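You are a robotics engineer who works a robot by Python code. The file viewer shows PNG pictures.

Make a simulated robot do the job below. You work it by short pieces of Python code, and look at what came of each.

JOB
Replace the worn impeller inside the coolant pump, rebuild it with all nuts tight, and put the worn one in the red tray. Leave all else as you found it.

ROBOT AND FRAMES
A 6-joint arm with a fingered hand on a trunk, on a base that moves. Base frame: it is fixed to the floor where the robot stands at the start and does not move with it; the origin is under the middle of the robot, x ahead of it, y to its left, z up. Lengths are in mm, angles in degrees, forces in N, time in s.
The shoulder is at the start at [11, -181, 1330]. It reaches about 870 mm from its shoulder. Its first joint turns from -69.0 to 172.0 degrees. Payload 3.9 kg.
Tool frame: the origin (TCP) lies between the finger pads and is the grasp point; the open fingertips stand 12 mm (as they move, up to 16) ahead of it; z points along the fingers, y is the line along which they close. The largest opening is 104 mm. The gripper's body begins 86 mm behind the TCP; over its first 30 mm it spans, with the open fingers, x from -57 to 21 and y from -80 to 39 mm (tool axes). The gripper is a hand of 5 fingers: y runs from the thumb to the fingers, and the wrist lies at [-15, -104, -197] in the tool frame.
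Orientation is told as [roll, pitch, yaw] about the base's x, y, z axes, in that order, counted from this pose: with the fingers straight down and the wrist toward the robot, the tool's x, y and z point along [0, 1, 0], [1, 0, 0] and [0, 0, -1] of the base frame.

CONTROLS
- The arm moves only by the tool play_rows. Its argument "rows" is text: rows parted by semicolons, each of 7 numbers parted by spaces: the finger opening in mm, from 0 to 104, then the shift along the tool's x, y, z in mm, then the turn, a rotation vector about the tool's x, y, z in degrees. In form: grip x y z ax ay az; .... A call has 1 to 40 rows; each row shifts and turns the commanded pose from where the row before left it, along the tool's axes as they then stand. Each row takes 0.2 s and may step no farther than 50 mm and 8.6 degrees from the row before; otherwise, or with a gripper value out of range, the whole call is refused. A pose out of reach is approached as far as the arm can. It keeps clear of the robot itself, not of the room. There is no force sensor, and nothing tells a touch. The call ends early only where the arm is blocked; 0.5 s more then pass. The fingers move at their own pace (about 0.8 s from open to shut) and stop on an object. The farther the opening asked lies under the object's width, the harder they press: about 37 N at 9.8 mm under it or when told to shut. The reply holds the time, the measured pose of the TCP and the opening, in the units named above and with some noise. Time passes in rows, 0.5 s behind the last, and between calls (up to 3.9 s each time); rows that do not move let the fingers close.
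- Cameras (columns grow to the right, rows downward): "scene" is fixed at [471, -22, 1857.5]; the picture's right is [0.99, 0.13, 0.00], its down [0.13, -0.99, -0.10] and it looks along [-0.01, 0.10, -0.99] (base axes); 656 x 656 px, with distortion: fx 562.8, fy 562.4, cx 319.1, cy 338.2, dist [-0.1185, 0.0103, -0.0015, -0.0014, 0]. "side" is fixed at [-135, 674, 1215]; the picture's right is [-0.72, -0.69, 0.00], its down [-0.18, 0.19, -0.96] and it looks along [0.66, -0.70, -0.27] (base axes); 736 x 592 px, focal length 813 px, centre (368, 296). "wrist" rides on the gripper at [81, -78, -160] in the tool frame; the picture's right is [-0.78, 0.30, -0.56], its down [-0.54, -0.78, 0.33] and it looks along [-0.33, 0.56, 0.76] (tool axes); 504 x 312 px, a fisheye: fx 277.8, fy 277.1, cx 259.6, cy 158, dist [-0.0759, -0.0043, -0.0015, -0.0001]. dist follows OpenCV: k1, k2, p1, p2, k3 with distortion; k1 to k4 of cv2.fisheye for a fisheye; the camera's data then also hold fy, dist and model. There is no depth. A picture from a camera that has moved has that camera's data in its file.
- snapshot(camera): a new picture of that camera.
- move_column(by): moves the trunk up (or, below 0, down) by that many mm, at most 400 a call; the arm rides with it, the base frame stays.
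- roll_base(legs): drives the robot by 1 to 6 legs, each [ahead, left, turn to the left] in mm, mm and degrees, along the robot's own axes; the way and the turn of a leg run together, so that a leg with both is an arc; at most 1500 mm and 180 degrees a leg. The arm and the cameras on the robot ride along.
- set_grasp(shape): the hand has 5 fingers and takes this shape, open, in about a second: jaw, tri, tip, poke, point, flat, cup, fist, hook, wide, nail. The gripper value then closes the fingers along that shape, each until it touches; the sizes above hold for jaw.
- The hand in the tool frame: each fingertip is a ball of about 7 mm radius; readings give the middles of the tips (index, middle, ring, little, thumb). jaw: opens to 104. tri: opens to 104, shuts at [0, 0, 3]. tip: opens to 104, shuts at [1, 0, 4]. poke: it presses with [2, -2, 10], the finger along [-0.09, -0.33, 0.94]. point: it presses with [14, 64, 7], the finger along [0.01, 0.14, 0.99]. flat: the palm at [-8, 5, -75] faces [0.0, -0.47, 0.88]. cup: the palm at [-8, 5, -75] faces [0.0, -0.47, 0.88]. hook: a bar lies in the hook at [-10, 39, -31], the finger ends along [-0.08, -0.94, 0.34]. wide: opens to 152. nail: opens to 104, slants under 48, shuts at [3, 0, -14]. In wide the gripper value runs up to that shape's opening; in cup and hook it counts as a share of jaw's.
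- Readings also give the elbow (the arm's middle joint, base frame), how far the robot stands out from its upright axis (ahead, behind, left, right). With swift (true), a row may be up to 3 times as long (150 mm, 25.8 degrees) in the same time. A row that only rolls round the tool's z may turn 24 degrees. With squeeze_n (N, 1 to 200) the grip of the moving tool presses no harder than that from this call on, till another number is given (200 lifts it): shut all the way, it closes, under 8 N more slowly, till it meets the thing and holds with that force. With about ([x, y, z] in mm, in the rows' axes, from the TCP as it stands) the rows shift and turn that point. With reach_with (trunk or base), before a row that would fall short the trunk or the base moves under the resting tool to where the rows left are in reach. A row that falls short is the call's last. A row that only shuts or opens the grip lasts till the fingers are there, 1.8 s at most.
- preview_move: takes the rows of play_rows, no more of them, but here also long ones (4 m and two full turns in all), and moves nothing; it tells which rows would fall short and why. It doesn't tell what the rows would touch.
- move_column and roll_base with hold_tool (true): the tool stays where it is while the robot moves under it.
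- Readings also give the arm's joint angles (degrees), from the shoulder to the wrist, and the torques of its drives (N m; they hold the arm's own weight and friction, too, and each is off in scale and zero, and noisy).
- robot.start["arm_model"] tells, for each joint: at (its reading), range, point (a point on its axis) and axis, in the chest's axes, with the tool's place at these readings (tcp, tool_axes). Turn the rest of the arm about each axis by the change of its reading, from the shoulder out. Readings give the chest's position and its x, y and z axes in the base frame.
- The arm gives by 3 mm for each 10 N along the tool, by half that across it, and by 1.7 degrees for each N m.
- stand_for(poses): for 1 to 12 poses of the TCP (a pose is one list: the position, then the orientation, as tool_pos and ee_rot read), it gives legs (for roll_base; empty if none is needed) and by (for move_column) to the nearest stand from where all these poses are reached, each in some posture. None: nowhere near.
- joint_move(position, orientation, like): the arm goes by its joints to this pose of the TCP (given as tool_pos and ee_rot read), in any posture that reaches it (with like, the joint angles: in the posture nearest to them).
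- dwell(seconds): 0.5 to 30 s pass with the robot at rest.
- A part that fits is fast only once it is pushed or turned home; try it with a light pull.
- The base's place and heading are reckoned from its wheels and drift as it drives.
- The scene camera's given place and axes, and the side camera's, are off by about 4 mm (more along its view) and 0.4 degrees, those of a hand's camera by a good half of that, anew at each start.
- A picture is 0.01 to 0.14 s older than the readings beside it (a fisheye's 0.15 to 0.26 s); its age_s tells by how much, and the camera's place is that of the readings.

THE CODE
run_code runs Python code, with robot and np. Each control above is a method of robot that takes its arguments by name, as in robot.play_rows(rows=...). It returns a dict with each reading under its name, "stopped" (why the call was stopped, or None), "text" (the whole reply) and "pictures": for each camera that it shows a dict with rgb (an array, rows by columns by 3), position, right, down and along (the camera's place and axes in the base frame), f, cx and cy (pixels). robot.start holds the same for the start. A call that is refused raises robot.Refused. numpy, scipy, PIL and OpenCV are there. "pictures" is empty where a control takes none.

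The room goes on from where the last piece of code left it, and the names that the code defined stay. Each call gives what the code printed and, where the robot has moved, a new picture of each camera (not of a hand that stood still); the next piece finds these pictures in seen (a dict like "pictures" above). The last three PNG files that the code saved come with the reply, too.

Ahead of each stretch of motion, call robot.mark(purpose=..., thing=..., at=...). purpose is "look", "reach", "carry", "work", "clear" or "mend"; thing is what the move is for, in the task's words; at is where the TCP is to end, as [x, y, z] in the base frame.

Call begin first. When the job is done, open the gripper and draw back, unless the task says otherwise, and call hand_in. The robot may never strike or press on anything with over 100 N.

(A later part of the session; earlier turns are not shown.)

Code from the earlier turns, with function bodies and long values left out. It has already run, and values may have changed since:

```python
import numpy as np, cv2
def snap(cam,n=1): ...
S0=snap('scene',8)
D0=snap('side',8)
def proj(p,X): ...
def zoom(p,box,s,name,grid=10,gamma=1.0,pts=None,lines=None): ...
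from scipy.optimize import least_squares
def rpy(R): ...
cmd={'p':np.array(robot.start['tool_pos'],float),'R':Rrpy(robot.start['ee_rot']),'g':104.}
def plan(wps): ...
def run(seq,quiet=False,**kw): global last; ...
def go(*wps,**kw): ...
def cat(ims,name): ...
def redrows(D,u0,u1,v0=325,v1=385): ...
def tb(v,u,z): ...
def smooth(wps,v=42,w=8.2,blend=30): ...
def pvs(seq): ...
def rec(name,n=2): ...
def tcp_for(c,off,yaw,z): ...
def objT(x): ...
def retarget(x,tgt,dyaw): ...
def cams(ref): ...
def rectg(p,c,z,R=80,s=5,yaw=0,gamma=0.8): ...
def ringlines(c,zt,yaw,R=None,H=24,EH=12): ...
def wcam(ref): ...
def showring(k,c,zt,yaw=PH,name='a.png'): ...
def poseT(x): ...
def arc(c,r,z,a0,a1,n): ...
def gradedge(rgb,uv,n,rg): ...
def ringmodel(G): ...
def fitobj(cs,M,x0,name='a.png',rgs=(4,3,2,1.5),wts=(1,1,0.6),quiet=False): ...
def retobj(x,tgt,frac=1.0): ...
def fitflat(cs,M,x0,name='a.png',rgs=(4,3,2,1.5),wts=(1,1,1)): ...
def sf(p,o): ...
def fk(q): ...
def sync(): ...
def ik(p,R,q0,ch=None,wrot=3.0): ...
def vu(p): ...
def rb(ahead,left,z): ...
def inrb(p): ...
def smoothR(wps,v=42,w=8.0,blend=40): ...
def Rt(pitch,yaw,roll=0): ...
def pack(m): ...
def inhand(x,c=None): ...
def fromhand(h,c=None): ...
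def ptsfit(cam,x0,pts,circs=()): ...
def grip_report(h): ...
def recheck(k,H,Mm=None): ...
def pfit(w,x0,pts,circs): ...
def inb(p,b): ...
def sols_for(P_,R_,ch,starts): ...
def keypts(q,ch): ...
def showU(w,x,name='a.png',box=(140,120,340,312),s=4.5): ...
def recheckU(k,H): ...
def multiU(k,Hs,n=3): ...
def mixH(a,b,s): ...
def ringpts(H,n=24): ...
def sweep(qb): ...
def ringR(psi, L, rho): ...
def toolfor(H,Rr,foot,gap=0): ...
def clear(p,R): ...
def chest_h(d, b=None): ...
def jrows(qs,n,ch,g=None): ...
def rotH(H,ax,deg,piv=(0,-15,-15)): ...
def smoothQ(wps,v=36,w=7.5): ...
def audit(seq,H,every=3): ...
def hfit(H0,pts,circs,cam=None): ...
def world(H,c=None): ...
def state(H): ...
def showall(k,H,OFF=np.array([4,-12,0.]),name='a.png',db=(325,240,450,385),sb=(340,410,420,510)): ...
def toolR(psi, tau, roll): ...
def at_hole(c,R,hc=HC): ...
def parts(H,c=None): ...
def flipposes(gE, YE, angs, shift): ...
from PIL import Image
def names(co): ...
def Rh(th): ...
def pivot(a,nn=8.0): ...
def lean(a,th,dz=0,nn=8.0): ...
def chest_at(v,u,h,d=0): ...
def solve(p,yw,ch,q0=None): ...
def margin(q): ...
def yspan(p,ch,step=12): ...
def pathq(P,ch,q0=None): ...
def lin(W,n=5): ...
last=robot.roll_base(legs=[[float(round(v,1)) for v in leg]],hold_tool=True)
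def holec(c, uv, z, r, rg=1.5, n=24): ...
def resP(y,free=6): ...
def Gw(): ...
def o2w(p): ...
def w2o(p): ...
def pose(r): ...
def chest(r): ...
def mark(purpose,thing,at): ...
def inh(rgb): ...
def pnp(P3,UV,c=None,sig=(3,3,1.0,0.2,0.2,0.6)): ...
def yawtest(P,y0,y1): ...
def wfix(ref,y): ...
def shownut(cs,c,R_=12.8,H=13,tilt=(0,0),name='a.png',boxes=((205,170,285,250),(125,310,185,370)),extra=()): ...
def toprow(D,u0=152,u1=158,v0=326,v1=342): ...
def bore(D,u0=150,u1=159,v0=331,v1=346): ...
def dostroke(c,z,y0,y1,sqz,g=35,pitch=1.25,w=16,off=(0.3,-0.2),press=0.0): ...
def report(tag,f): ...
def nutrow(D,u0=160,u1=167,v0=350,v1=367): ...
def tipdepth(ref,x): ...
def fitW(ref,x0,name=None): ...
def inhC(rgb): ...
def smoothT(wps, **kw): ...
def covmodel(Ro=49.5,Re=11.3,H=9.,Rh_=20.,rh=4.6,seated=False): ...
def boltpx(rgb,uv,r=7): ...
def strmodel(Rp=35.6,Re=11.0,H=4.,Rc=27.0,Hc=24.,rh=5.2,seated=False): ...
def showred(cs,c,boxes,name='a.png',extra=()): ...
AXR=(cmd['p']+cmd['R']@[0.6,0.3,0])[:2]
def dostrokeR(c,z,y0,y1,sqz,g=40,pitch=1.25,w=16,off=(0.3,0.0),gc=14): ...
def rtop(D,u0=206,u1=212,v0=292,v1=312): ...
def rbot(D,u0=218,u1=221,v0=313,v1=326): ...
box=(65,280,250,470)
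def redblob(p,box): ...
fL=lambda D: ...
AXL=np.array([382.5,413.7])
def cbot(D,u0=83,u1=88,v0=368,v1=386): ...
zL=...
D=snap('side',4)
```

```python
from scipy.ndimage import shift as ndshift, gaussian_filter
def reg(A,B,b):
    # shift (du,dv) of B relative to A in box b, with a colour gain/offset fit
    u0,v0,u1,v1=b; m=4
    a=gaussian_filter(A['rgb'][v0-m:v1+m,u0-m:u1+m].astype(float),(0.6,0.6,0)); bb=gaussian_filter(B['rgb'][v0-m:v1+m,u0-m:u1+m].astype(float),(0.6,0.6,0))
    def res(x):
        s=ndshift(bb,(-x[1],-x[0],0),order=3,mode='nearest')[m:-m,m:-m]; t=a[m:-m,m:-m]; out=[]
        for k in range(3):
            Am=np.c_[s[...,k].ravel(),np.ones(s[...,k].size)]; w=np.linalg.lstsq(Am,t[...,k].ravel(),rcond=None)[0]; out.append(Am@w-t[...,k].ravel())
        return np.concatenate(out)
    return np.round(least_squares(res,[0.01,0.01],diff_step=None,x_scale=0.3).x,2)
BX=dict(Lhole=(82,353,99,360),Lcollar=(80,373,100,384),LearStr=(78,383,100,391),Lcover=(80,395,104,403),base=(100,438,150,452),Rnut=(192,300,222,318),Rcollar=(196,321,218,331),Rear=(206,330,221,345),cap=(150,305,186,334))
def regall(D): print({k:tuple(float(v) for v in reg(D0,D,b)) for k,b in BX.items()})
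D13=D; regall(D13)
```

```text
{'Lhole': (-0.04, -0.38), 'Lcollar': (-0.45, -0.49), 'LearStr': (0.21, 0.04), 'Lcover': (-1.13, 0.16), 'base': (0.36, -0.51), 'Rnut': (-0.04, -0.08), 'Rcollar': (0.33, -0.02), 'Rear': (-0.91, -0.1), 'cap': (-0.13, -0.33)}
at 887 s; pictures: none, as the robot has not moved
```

```python
mark('work','left nut',np.r_[AXL,1013.0])
dostrokeR(AXL,1013.4,120,10,36,w=11,gc=12)
D=report('s14',fL); print(last['fingertips'][0],last['fingertips'][1],last['fingertips'][4])
D=snap('side',4); D14=D; print(fL(D),rtop(D),rbot(D)); regall(D)
cat([zoom(D0,box,4,None,gamma=0.8),zoom(D,box,4,None,gamma=0.8)],'b.png')
cat([zoom(D0,(55,315,135,405),8,None,gamma=.8),zoom(D,(55,315,135,405),8,None,gamma=.8)],'a.png')
```

```text
s14 t 893.8 row 350.04 z 1013.4 w 18.2 ctr [-1.2 -0.6] 19.0 yaw [-0.1, -0.1, 9.7] tau [6.93, -0.27, 0.88, 0.24]
[8.1, 16.0, 4.2] [-10.5, 16.0, 2.9] [-0.4, -19.6, 2.9]
350.06 303.49 321.47
{'Lhole': (0.07, -0.08), 'Lcollar': (-0.84, -0.21), 'LearStr': (-0.36, 0.07), 'Lcover': (-1.31, 0.2), 'base': (0.14, -0.49), 'Rnut': (-0.06, -0.09), 'Rcollar': (0.24, -0.0), 'Rear': (-0.86, -0.07), 'cap': (-0.09, -0.28)}
at 894 s; pictures: scene, wrist, side, b.png, a.png
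```

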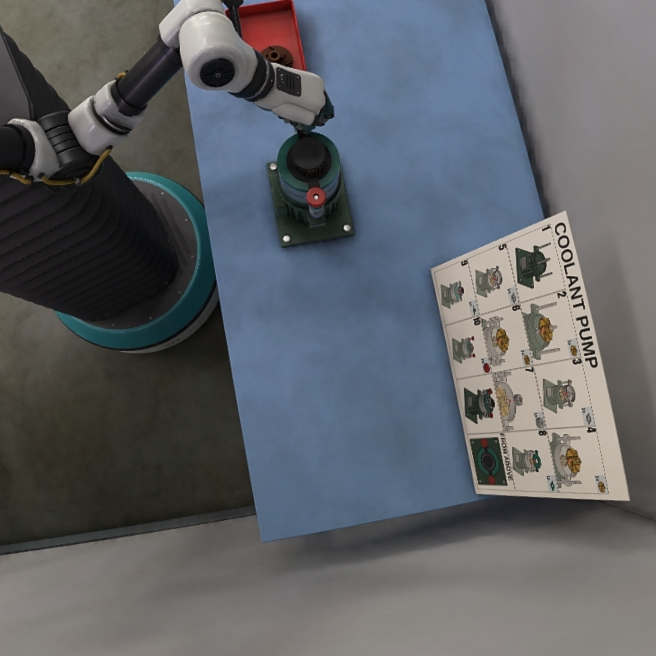

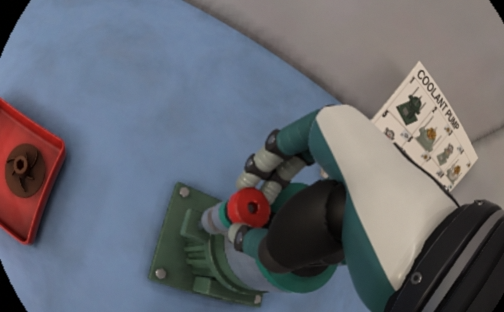

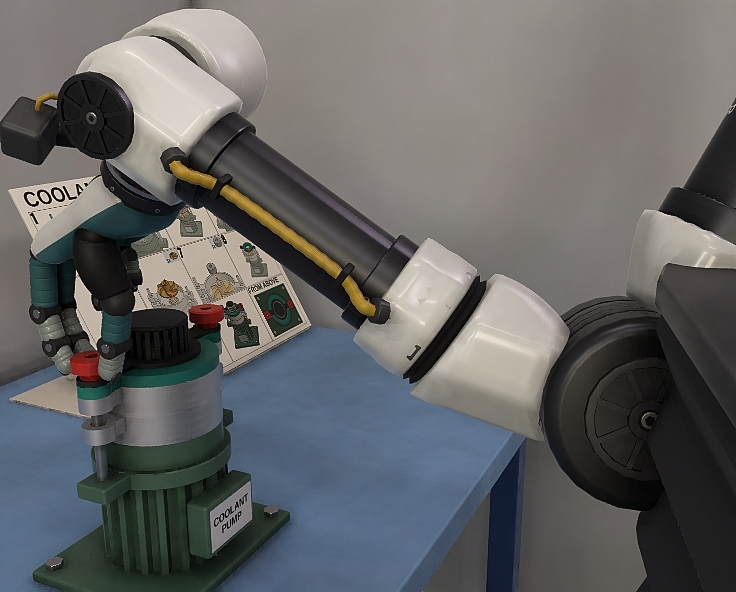

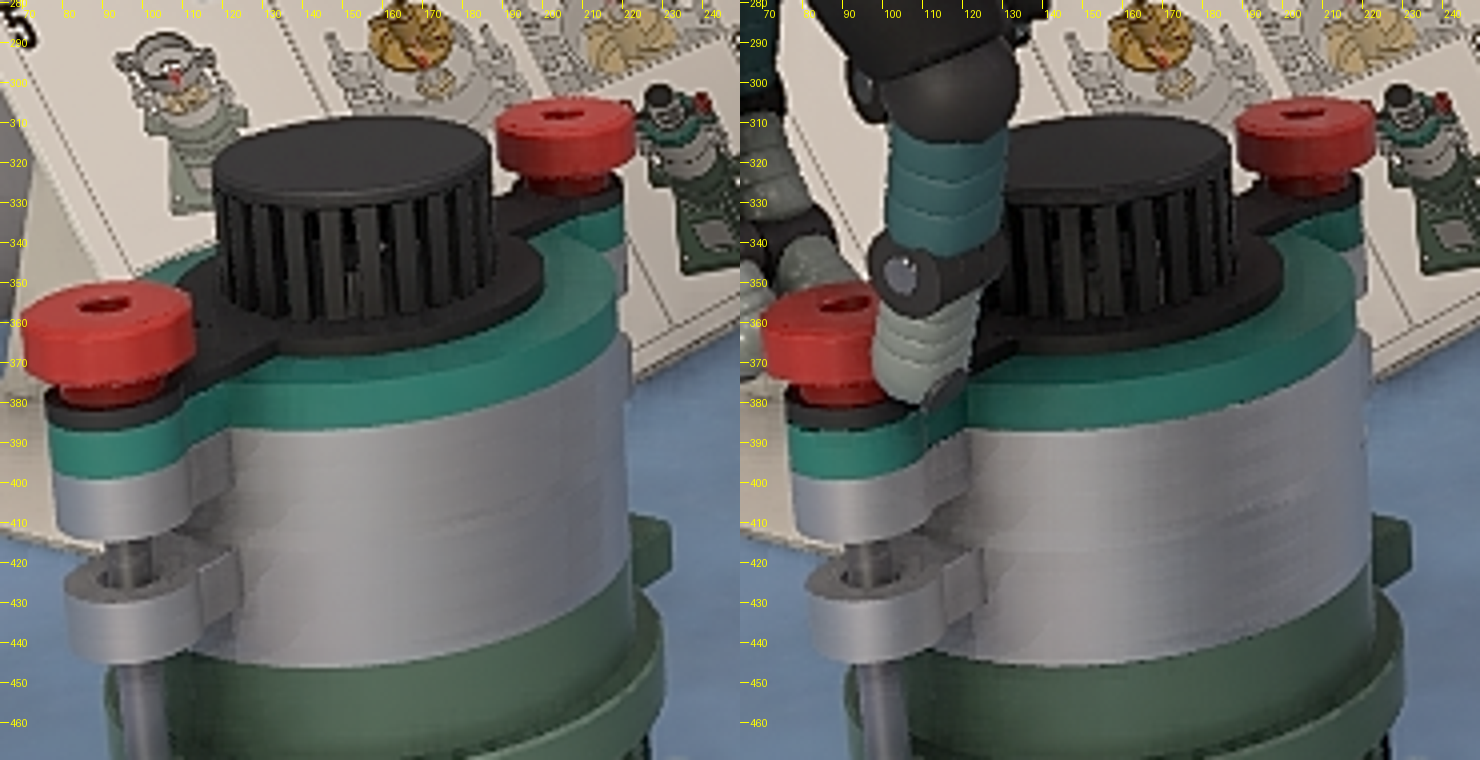

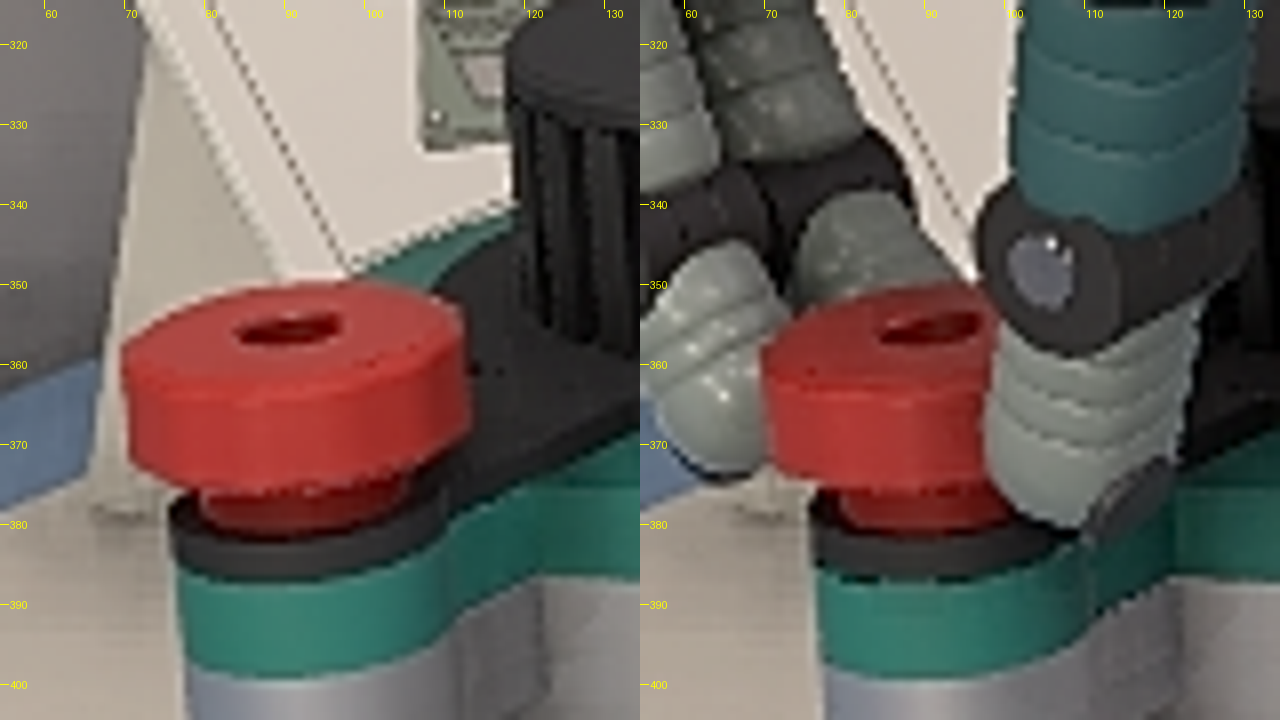

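```python
mark('work','left nut',np.r_[AXL,1013.0])
dostrokeR(AXL,1013.3,120,10,37,w=10,gc=10)
D=report('s15',fL); print(last['fingertips'][0],last['fingertips'][1],last['fingertips'][4])
D=snap('side',4); D15=D; print(fL(D),rtop(D),rbot(D)); regall(D)
cat([zoom(D0,box,4,None,gamma=0.8),zoom(D,box,4,None,gamma=0.8)],'b.png')
cat([zoom(D0,(55,315,135,405),8,None,gamma=.8),zoom(D,(55,315,135,405),8,None,gamma=.8)],'a.png')
```

```text
s15 t 900.4 row 350.17 z 1013.4 w 16.4 ctr [ 4.  -2.3] 19.8 yaw [-0.4, -0.3, 10.0] tau [7.14, 1.22, 0.93, 0.41]
[10.1, 16.5, 4.0] [-8.8, 12.8, 1.8] [-10.7, -15.6, 1.0]
350.15 303.49 321.48
{'Lhole': (-0.46, 0.43), 'Lcollar': (0.04, 0.25), 'LearStr': (-0.17, 0.23), 'Lcover': (-1.3, 0.22), 'base': (0.16, -0.48), 'Rnut': (-0.07, -0.07), 'Rcollar': (0.23, -0.02), 'Rear': (-0.88, -0.1), 'cap': (-0.03, -0.22)}
at 900 s; pictures: scene, wrist, side, b.png, a.png
```

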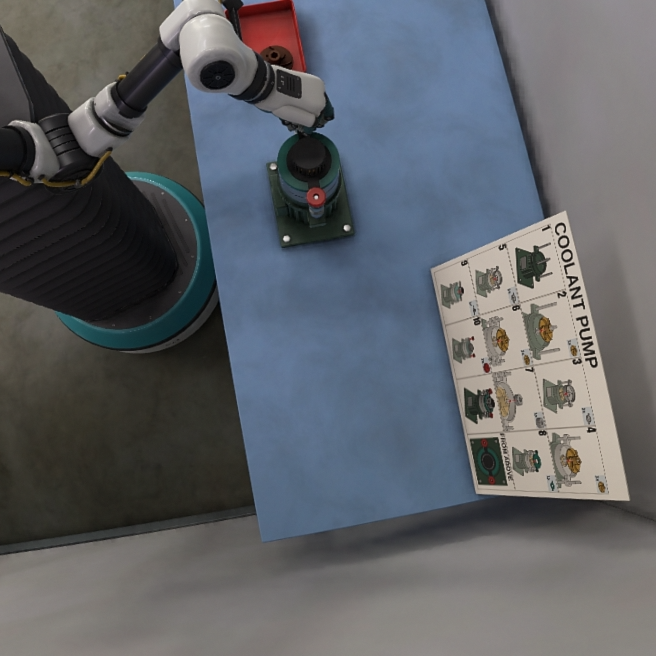

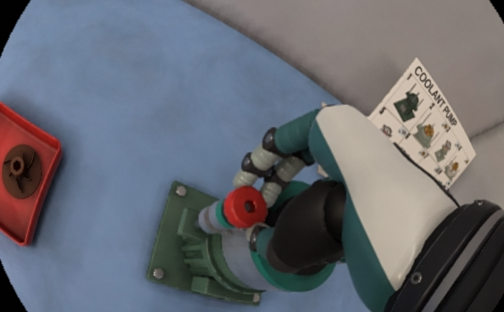

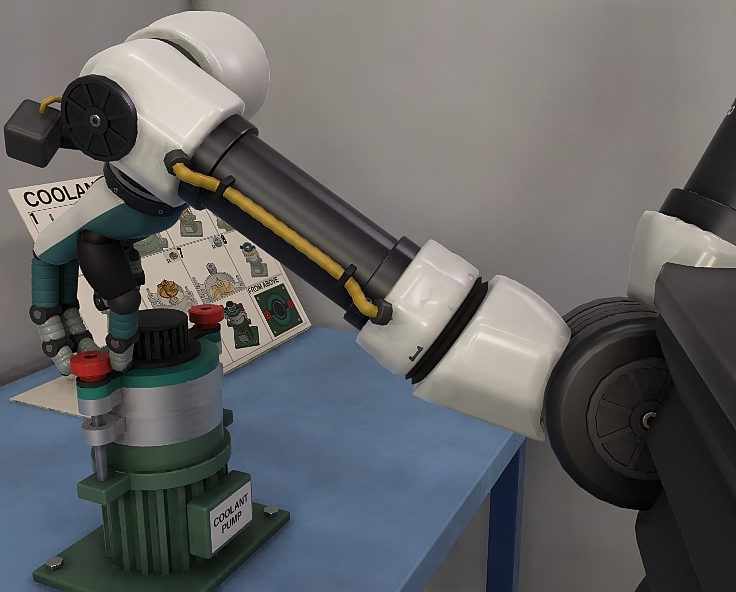

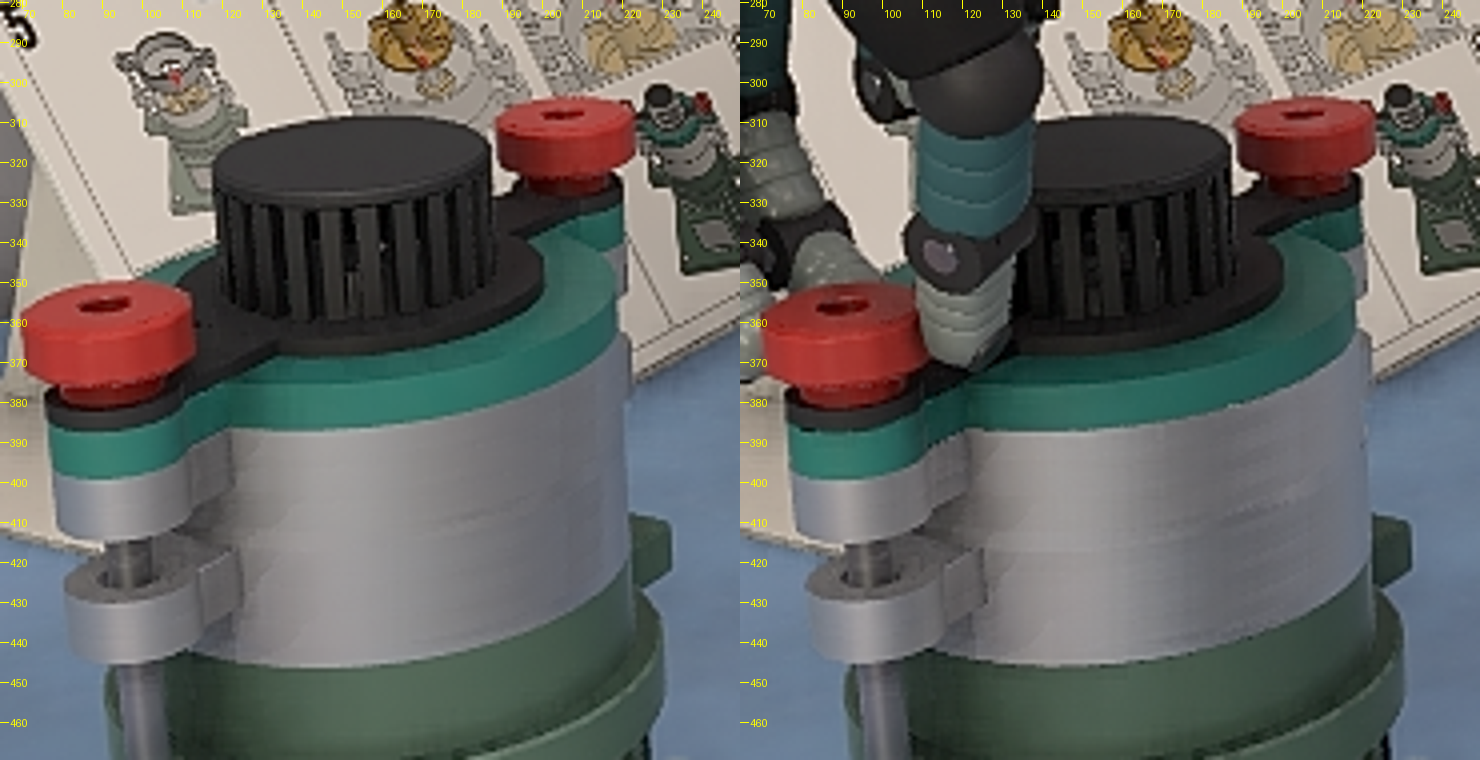

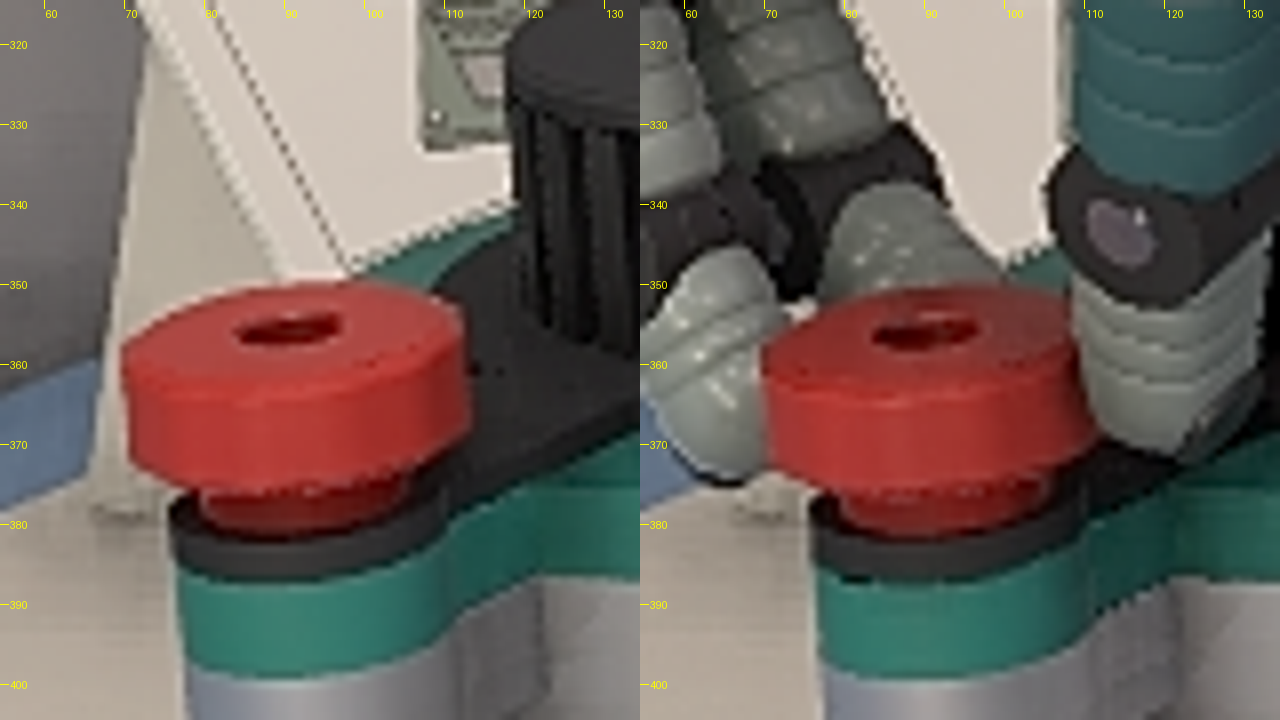

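```python
mark('clear','left nut',cmd['p']+[0,0,35])
go((None,None,40),quiet=True,squeeze_n=37)
PR=tcp_for(AXR,(0.3,0.0),40,1013.4)
mark('reach','right nut',PR)
seq=smooth([(cmd['p']+[0,0,38],22,40),(np.r_[PR[:2],1052],96,40),(np.r_[PR[:2],1030],104,40)],v=30,blend=18)
old=dict(cmd); cmd['p'],cmd['R']=seq[-1][0],seq[-1][1]; s2=plan([(PR,104,40,8)]); cmd.update(old)
for s in seq+s2: print(vu(s[0]),round(rpy(s[1])[2]))
if pvs(seq+s2): run(seq+s2)
r_=rec('nr_f0'); c=wcam(r_)
hn,_=holec(c,proj(c,np.r_[AXR,1015.2]).ravel(),1015.2,4.0,rg=2.5); print(hn,AXR)
cat([zoom(c,(190,140,310,260),6,None,gamma=.7,pts=proj(c,hn)),zoom(r_['D'],(150,260,270,380),6,None,gamma=.8)],'a.png')
```

```text
[  -2.  -70. 1025.] 14
[  -2.  -67. 1045.] 22
[  -2.  -56. 1051.] 30
[  -2.  -41. 1051.] 37
[  -2.  -27. 1051.] 45
[  -2.  -12. 1051.] 53
[  -2.    2. 1051.] 61
[  -2.   17. 1052.] 69
[  -2.   32. 1052.] 77
[  -2.   46. 1052.] 84
[  -2.   60. 1051.] 92
[  -2.   68. 1041.] 100
[  -2.   68. 1030.] 104
[  -2.   68. 1024.] 104
[  -2.   68. 1019.] 104
[  -2.   68. 1013.] 104
16 every row is in reach
t 905.5 pos [ 428.1   283.62 1021.5 ] err [1.08 0.01 8.1 ] rot [-0.6, -1.2, 103.8] rerr [ 1.31 -0.3  -0.66] w 40.1 chestz 1351.3 stop None
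[ 426.48  286.14 1015.2 ] [426.82 283.84]
at 906 s; pictures: scene, wrist, side, a.png
```

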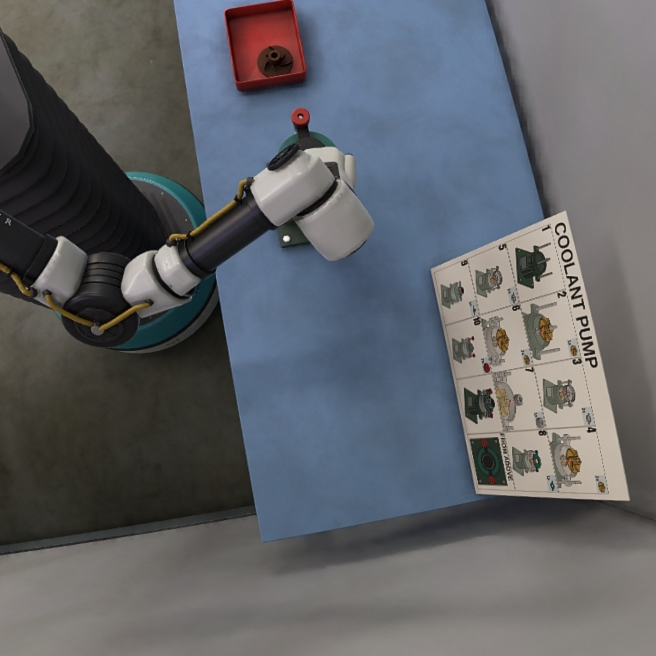

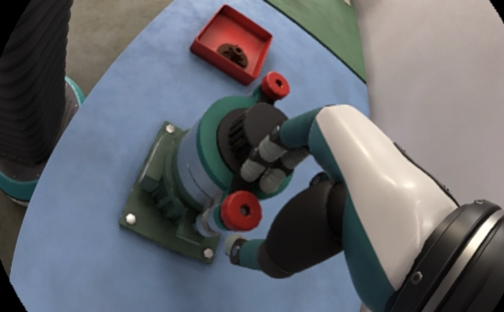

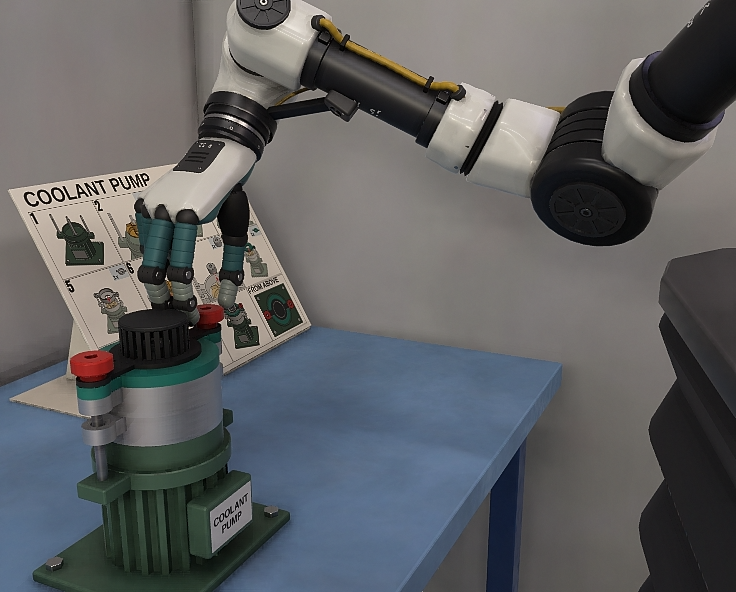

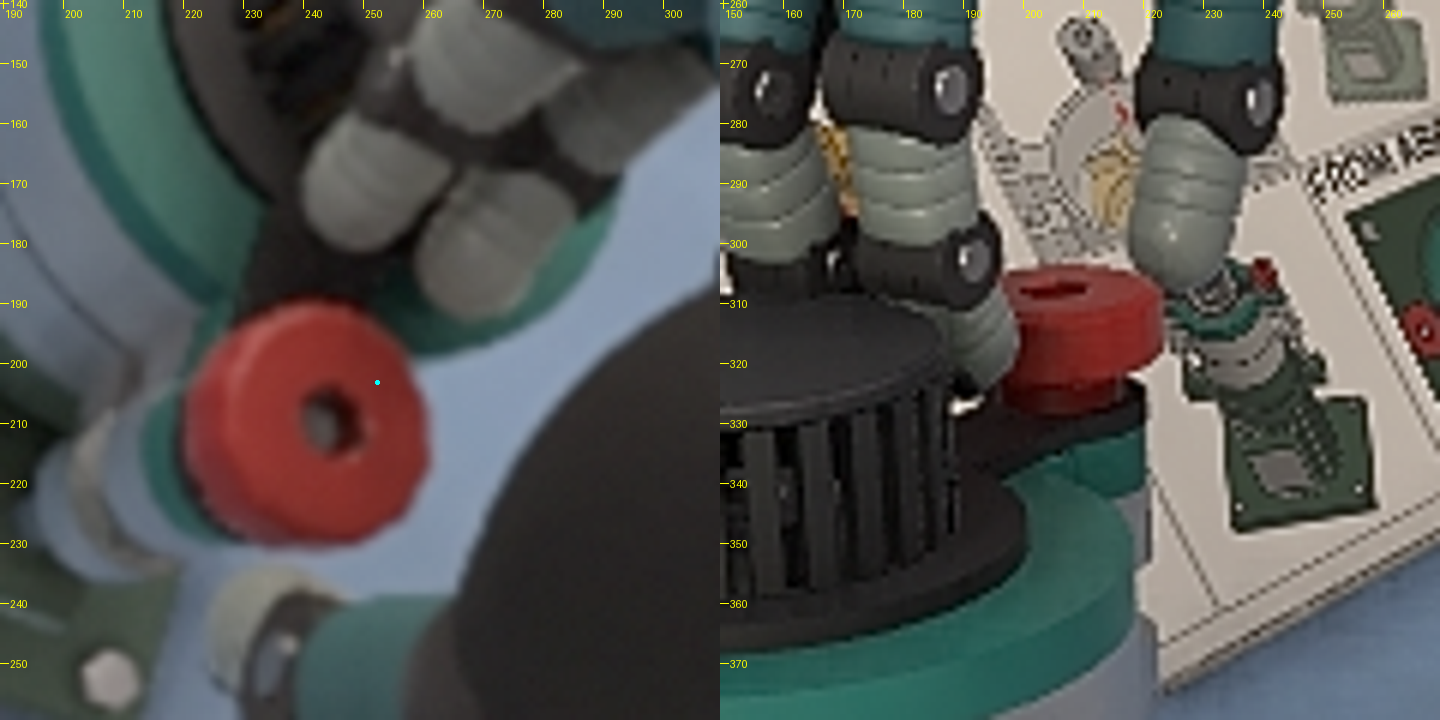

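```python
mark('mend','right nut (knuckles off the strainer)',PR)
go((np.r_[PR[:2],1023.5],104,40,6),(None,62,None,None,14),(PR,58,None,5))
r_=rec('nr_f1'); c=wcam(r_)
hn,_=holec(c,proj(c,np.r_[AXR,1015.2]).ravel(),1015.2,4.0,rg=2.5); print(hn,AXR)
cat([zoom(c,(190,140,310,260),6,None,gamma=.7,pts=proj(c,hn)),zoom(r_['D'],(150,260,270,380),6,None,gamma=.8)],'a.png')
regall(r_['D'])
```

```text
t 907.5 pos [ 426.9   283.43 1013.1 ] err [-0.12 -0.18 -0.3 ] rot [-0.1, -0.2, 57.8] rerr [ 0.12 -0.19 -0.65] w 39.6 chestz 1349.8 stop None
[ 427.95  283.46 1015.2 ] [426.82 283.84]
{'Lhole': (-0.0, 0.21), 'Lcollar': (0.16, 0.07), 'LearStr': (-0.37, 0.37), 'Lcover': (-1.25, 0.38), 'base': (0.03, -0.48), 'Rnut': (-0.09, -0.09), 'Rcollar': (0.07, -0.25), 'Rear': (0.03, 0.16), 'cap': (1.43, 0.25)}
at 908 s; pictures: scene, wrist, side, a.png
```

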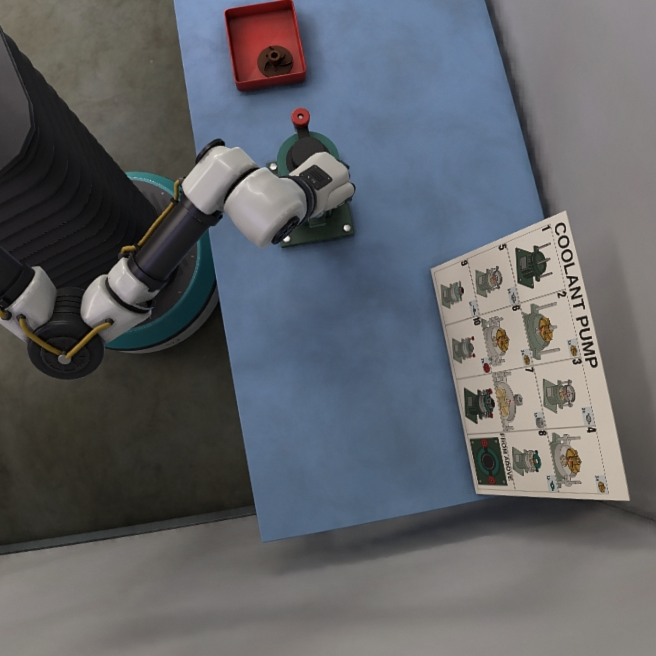

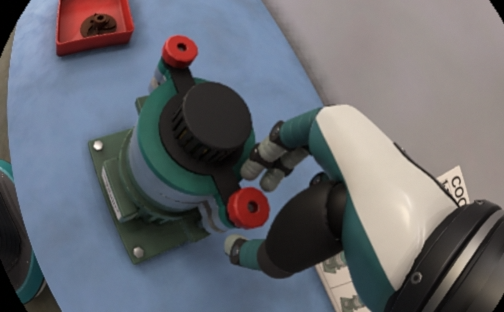

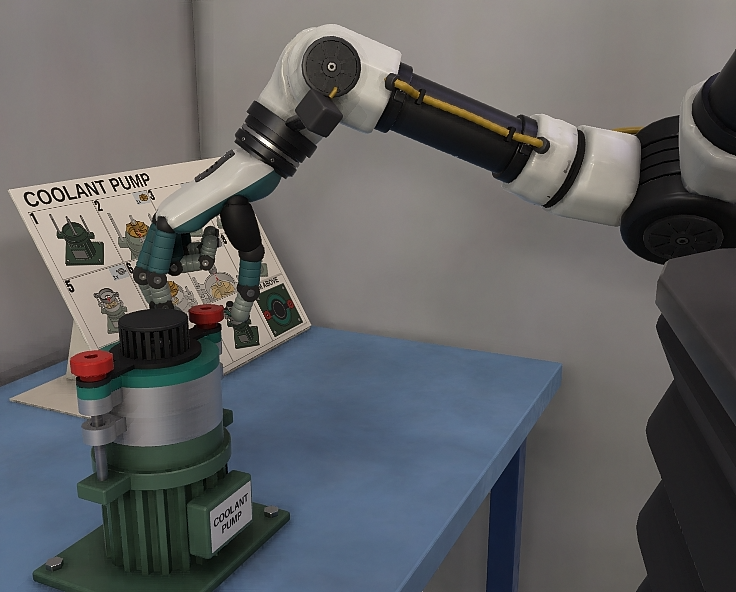

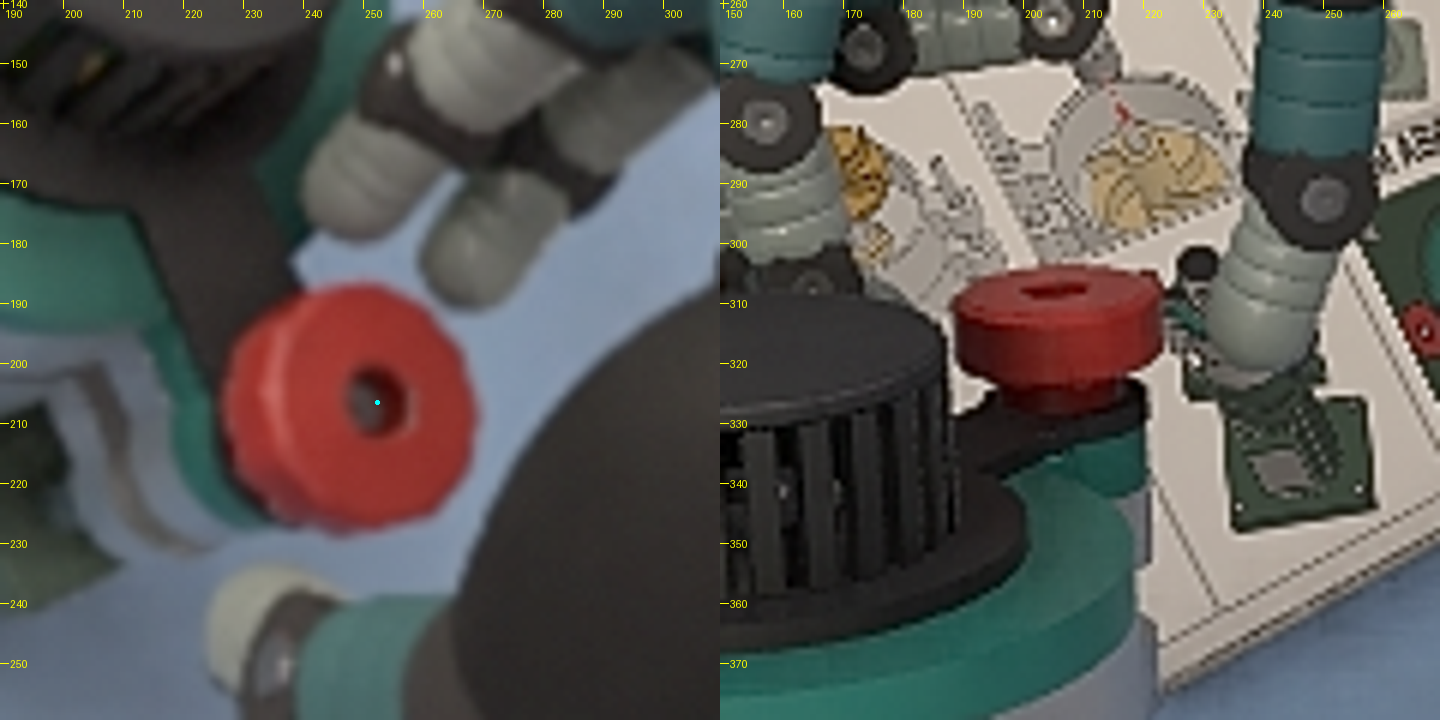

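```python
AXR2=np.array([427.2,283.7])
PE=tcp_for(AXR2,(0.3,0.0),0,1013.0)
mark('work','right nut',PE)
go((None,None,10),(PE,50,None),(None,-58,None,None,10),quiet=True,squeeze_n=37)
D=report('r_f1',lambda D:(rbot(D),)); print(last['fingertips'][0],last['fingertips'][1],last['fingertips'][4])
D=snap('side',4); regall(D)
cat([zoom(D0,box,4,None,gamma=0.8),zoom(D,box,4,None,gamma=0.8)],'b.png')
```

```text
r_f1 t 911.1 row (np.float64(321.75),) z 1011.6 w 18.3 ctr [-1.9  1.5] 18.3 yaw [0.2, -0.4, -57.9] tau [7.77, -2.28, 0.27, 0.14]
[9.2, 16.0, 2.7] [-8.7, 18.4, 2.9] [-6.1, -16.3, 1.9]
{'Lhole': (-0.09, 0.41), 'Lcollar': (-0.14, 0.21), 'LearStr': (0.31, 0.37), 'Lcover': (-1.19, 0.37), 'base': (0.4, -0.51), 'Rnut': (-2.66, -0.61), 'Rcollar': (0.46, 0.88), 'Rear': (0.04, 0.17), 'cap': (-0.56, 0.03)}
at 911 s; pictures: scene, wrist, side, b.png
```

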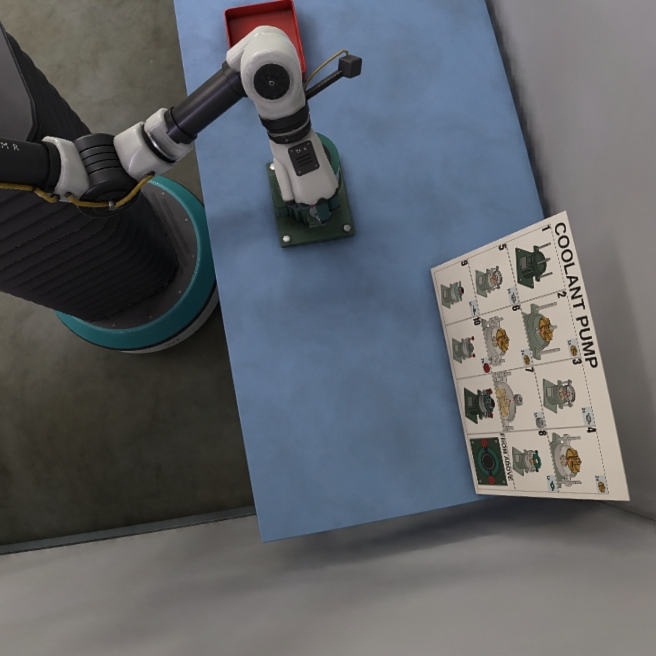

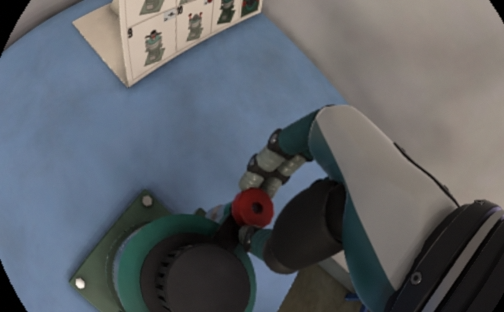

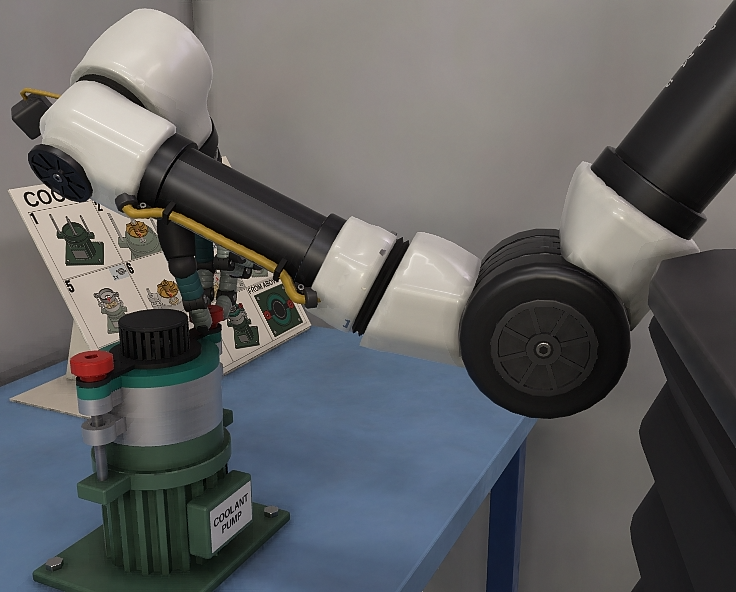

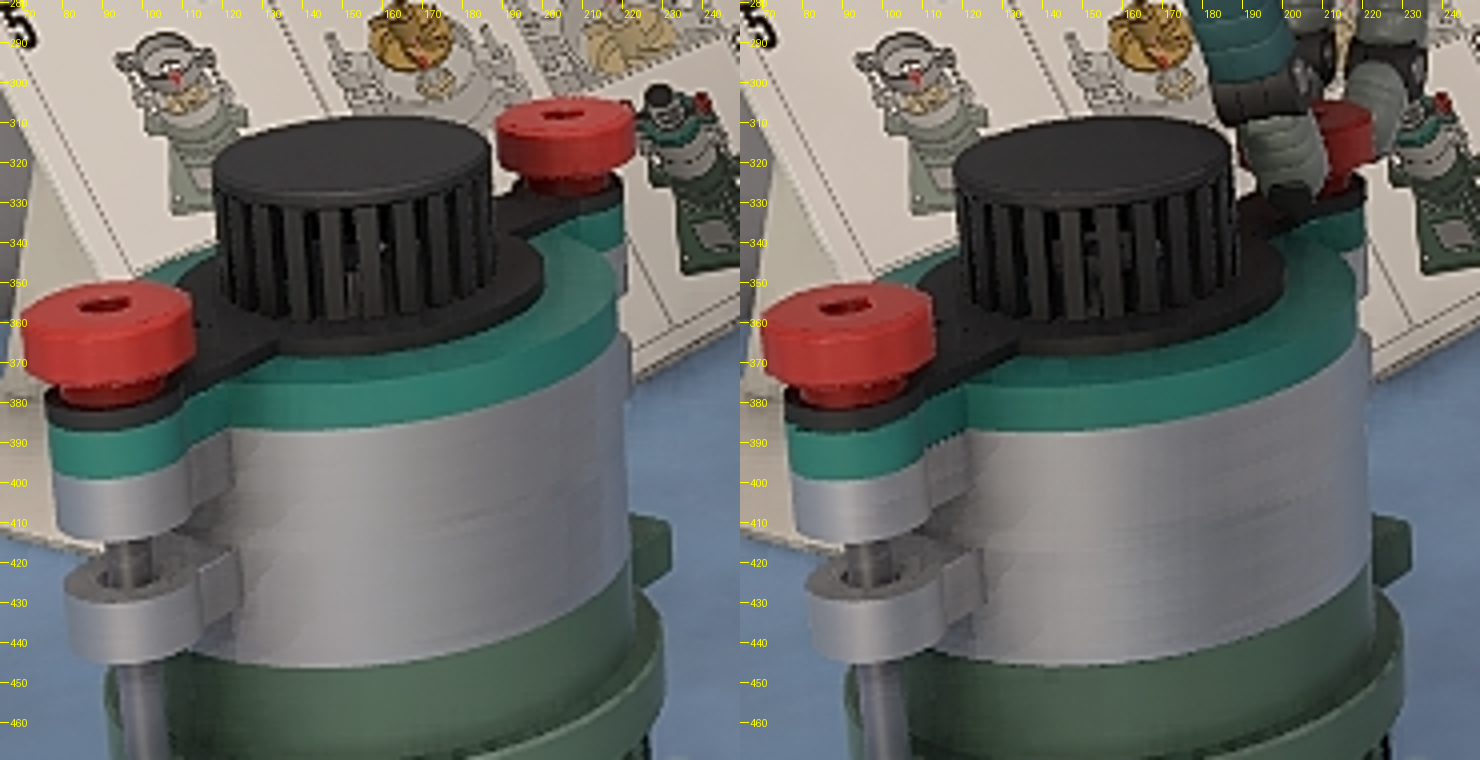

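```python
mark('work','right nut',PE)
dostrokeR(AXR2,1013.4,30,-40,37,w=10,gc=10)
D=report('r_f2',lambda D:(rbot(D),)); print(last['fingertips'][0],last['fingertips'][1],last['fingertips'][4])
D=snap('side',4); regall(D)
cat([zoom(D0,box,4,None,gamma=0.8),zoom(D,box,4,None,gamma=0.8)],'b.png')
```

```text
r_f2 t 916.6 row (np.float64(313.5),) z 1011.4 w 15.3 ctr [5.3 0.6] 16.0 yaw [-0.5, -0.3, -40.6] tau [8.82, 0.84, 4.7, 0.86]
[1.1, 16.1, 3.1] [-10.3, 4.3, -1.1] [-6.6, -10.1, 0.8]
{'Lhole': (-0.06, 0.43), 'Lcollar': (-0.08, 0.21), 'LearStr': (0.38, 0.3), 'Lcover': (-1.15, 0.26), 'base': (0.29, -0.51), 'Rnut': (-2.86, 0.61), 'Rcollar': (0.05, 0.46), 'Rear': (0.02, 0.22), 'cap': (0.06, 0.03)}
at 917 s; pictures: scene, wrist, side, b.png
```

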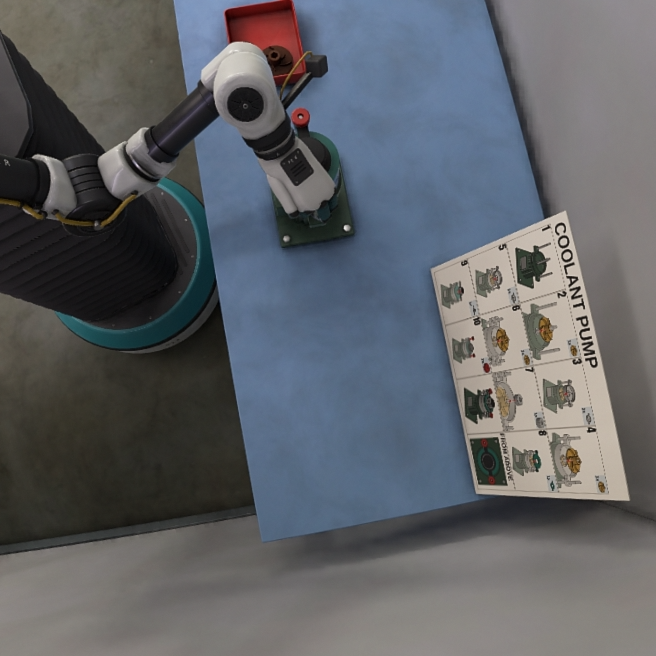

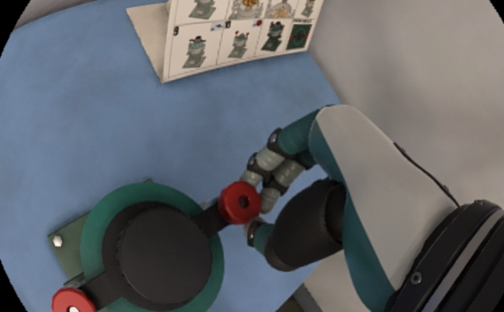

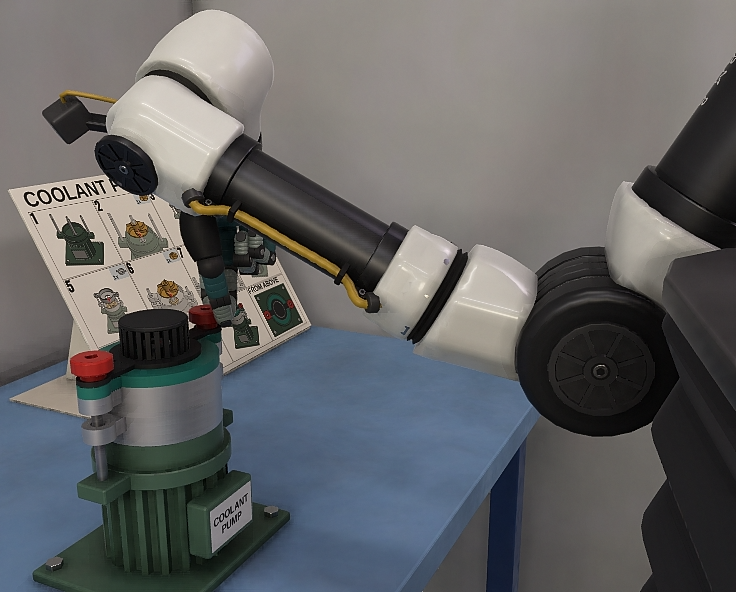

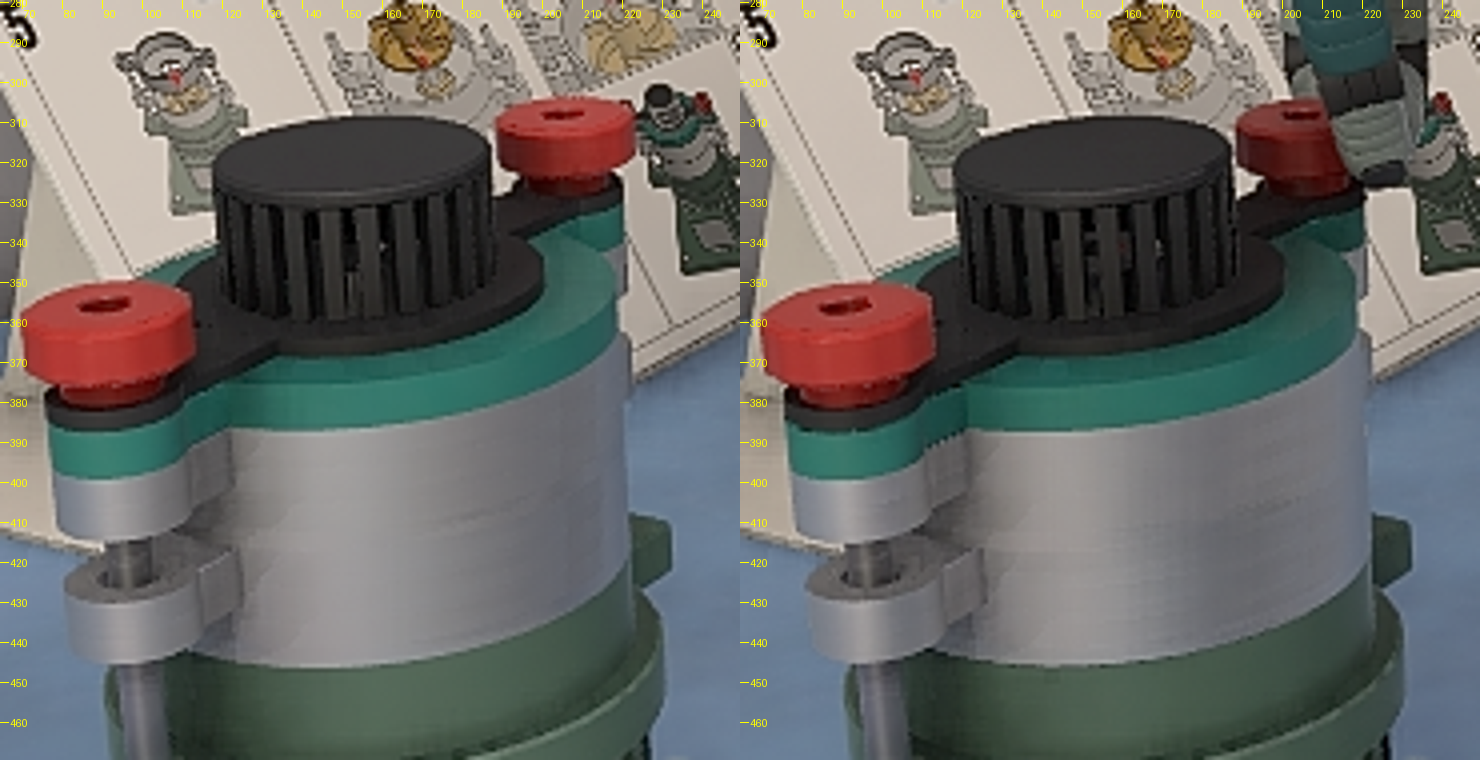

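```python
END=tb(20,190,1110)
mark('clear','right nut',END)
go((None,None,40),quiet=True,squeeze_n=37)
seq=smooth([(cmd['p']+[0,0,48],-32,44),(END,20,80)],v=36,blend=22)
for s in seq: print(vu(s[0]),round(rpy(s[1])[2]),round(s[2]))
if pvs(seq): run(seq)
D=snap('side',4); S=snap('scene',4); regall(D); print(rtop(D),rbot(D),fL(D),redrows(D,102,108),'orig',rtop(D0),rbot(D0),fL(D0),redrows(D0,102,108))
cat([zoom(D0,box,4,None,gamma=0.8),zoom(D,box,4,None,gamma=0.8)],'a.png')
cat([Image.fromarray(S0['rgb']),Image.fromarray(S['rgb'])],'b.png')
cat([Image.fromarray(D0['rgb']),Image.fromarray(D['rgb'])],'c.png')
```

```text
[  -2.   68. 1030.] -37 41
[  -1.   74. 1059.] -30 45
[   2.   90. 1070.] -22 51
[   6.  108. 1077.] -15 56
[   9.  126. 1085.] -7 61
[  12.  145. 1092.] 1 67
[  15.  163. 1099.] 8 72
[  18.  181. 1106.] 16 77
[  20.  190. 1110.] 20 80
9 would fall short: row 9 (row 9: the arm can't take that pose from this posture; short by 9.0 mm and 3.0 degrees; another posture of the arm reaches the last pose; with reach_with the robot looks for a place from which the rows are in reach)
{'Lhole': (0.12, 0.17), 'Lcollar': (-0.24, 0.03), 'LearStr': (-0.24, 0.23), 'Lcover': (-1.19, 0.32), 'base': (0.37, -0.51), 'Rnut': (-1.57, -4.71), 'Rcollar': (-3.08, 5.46), 'Rear': (-0.05, 0.68), 'cap': (0.08, -0.06)}
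292.5 321.6 349.77 350.69 orig 303.07 321.45 349.68 350.64
at 918 s; pictures: scene, wrist, side, a.png, b.png, c.png
```

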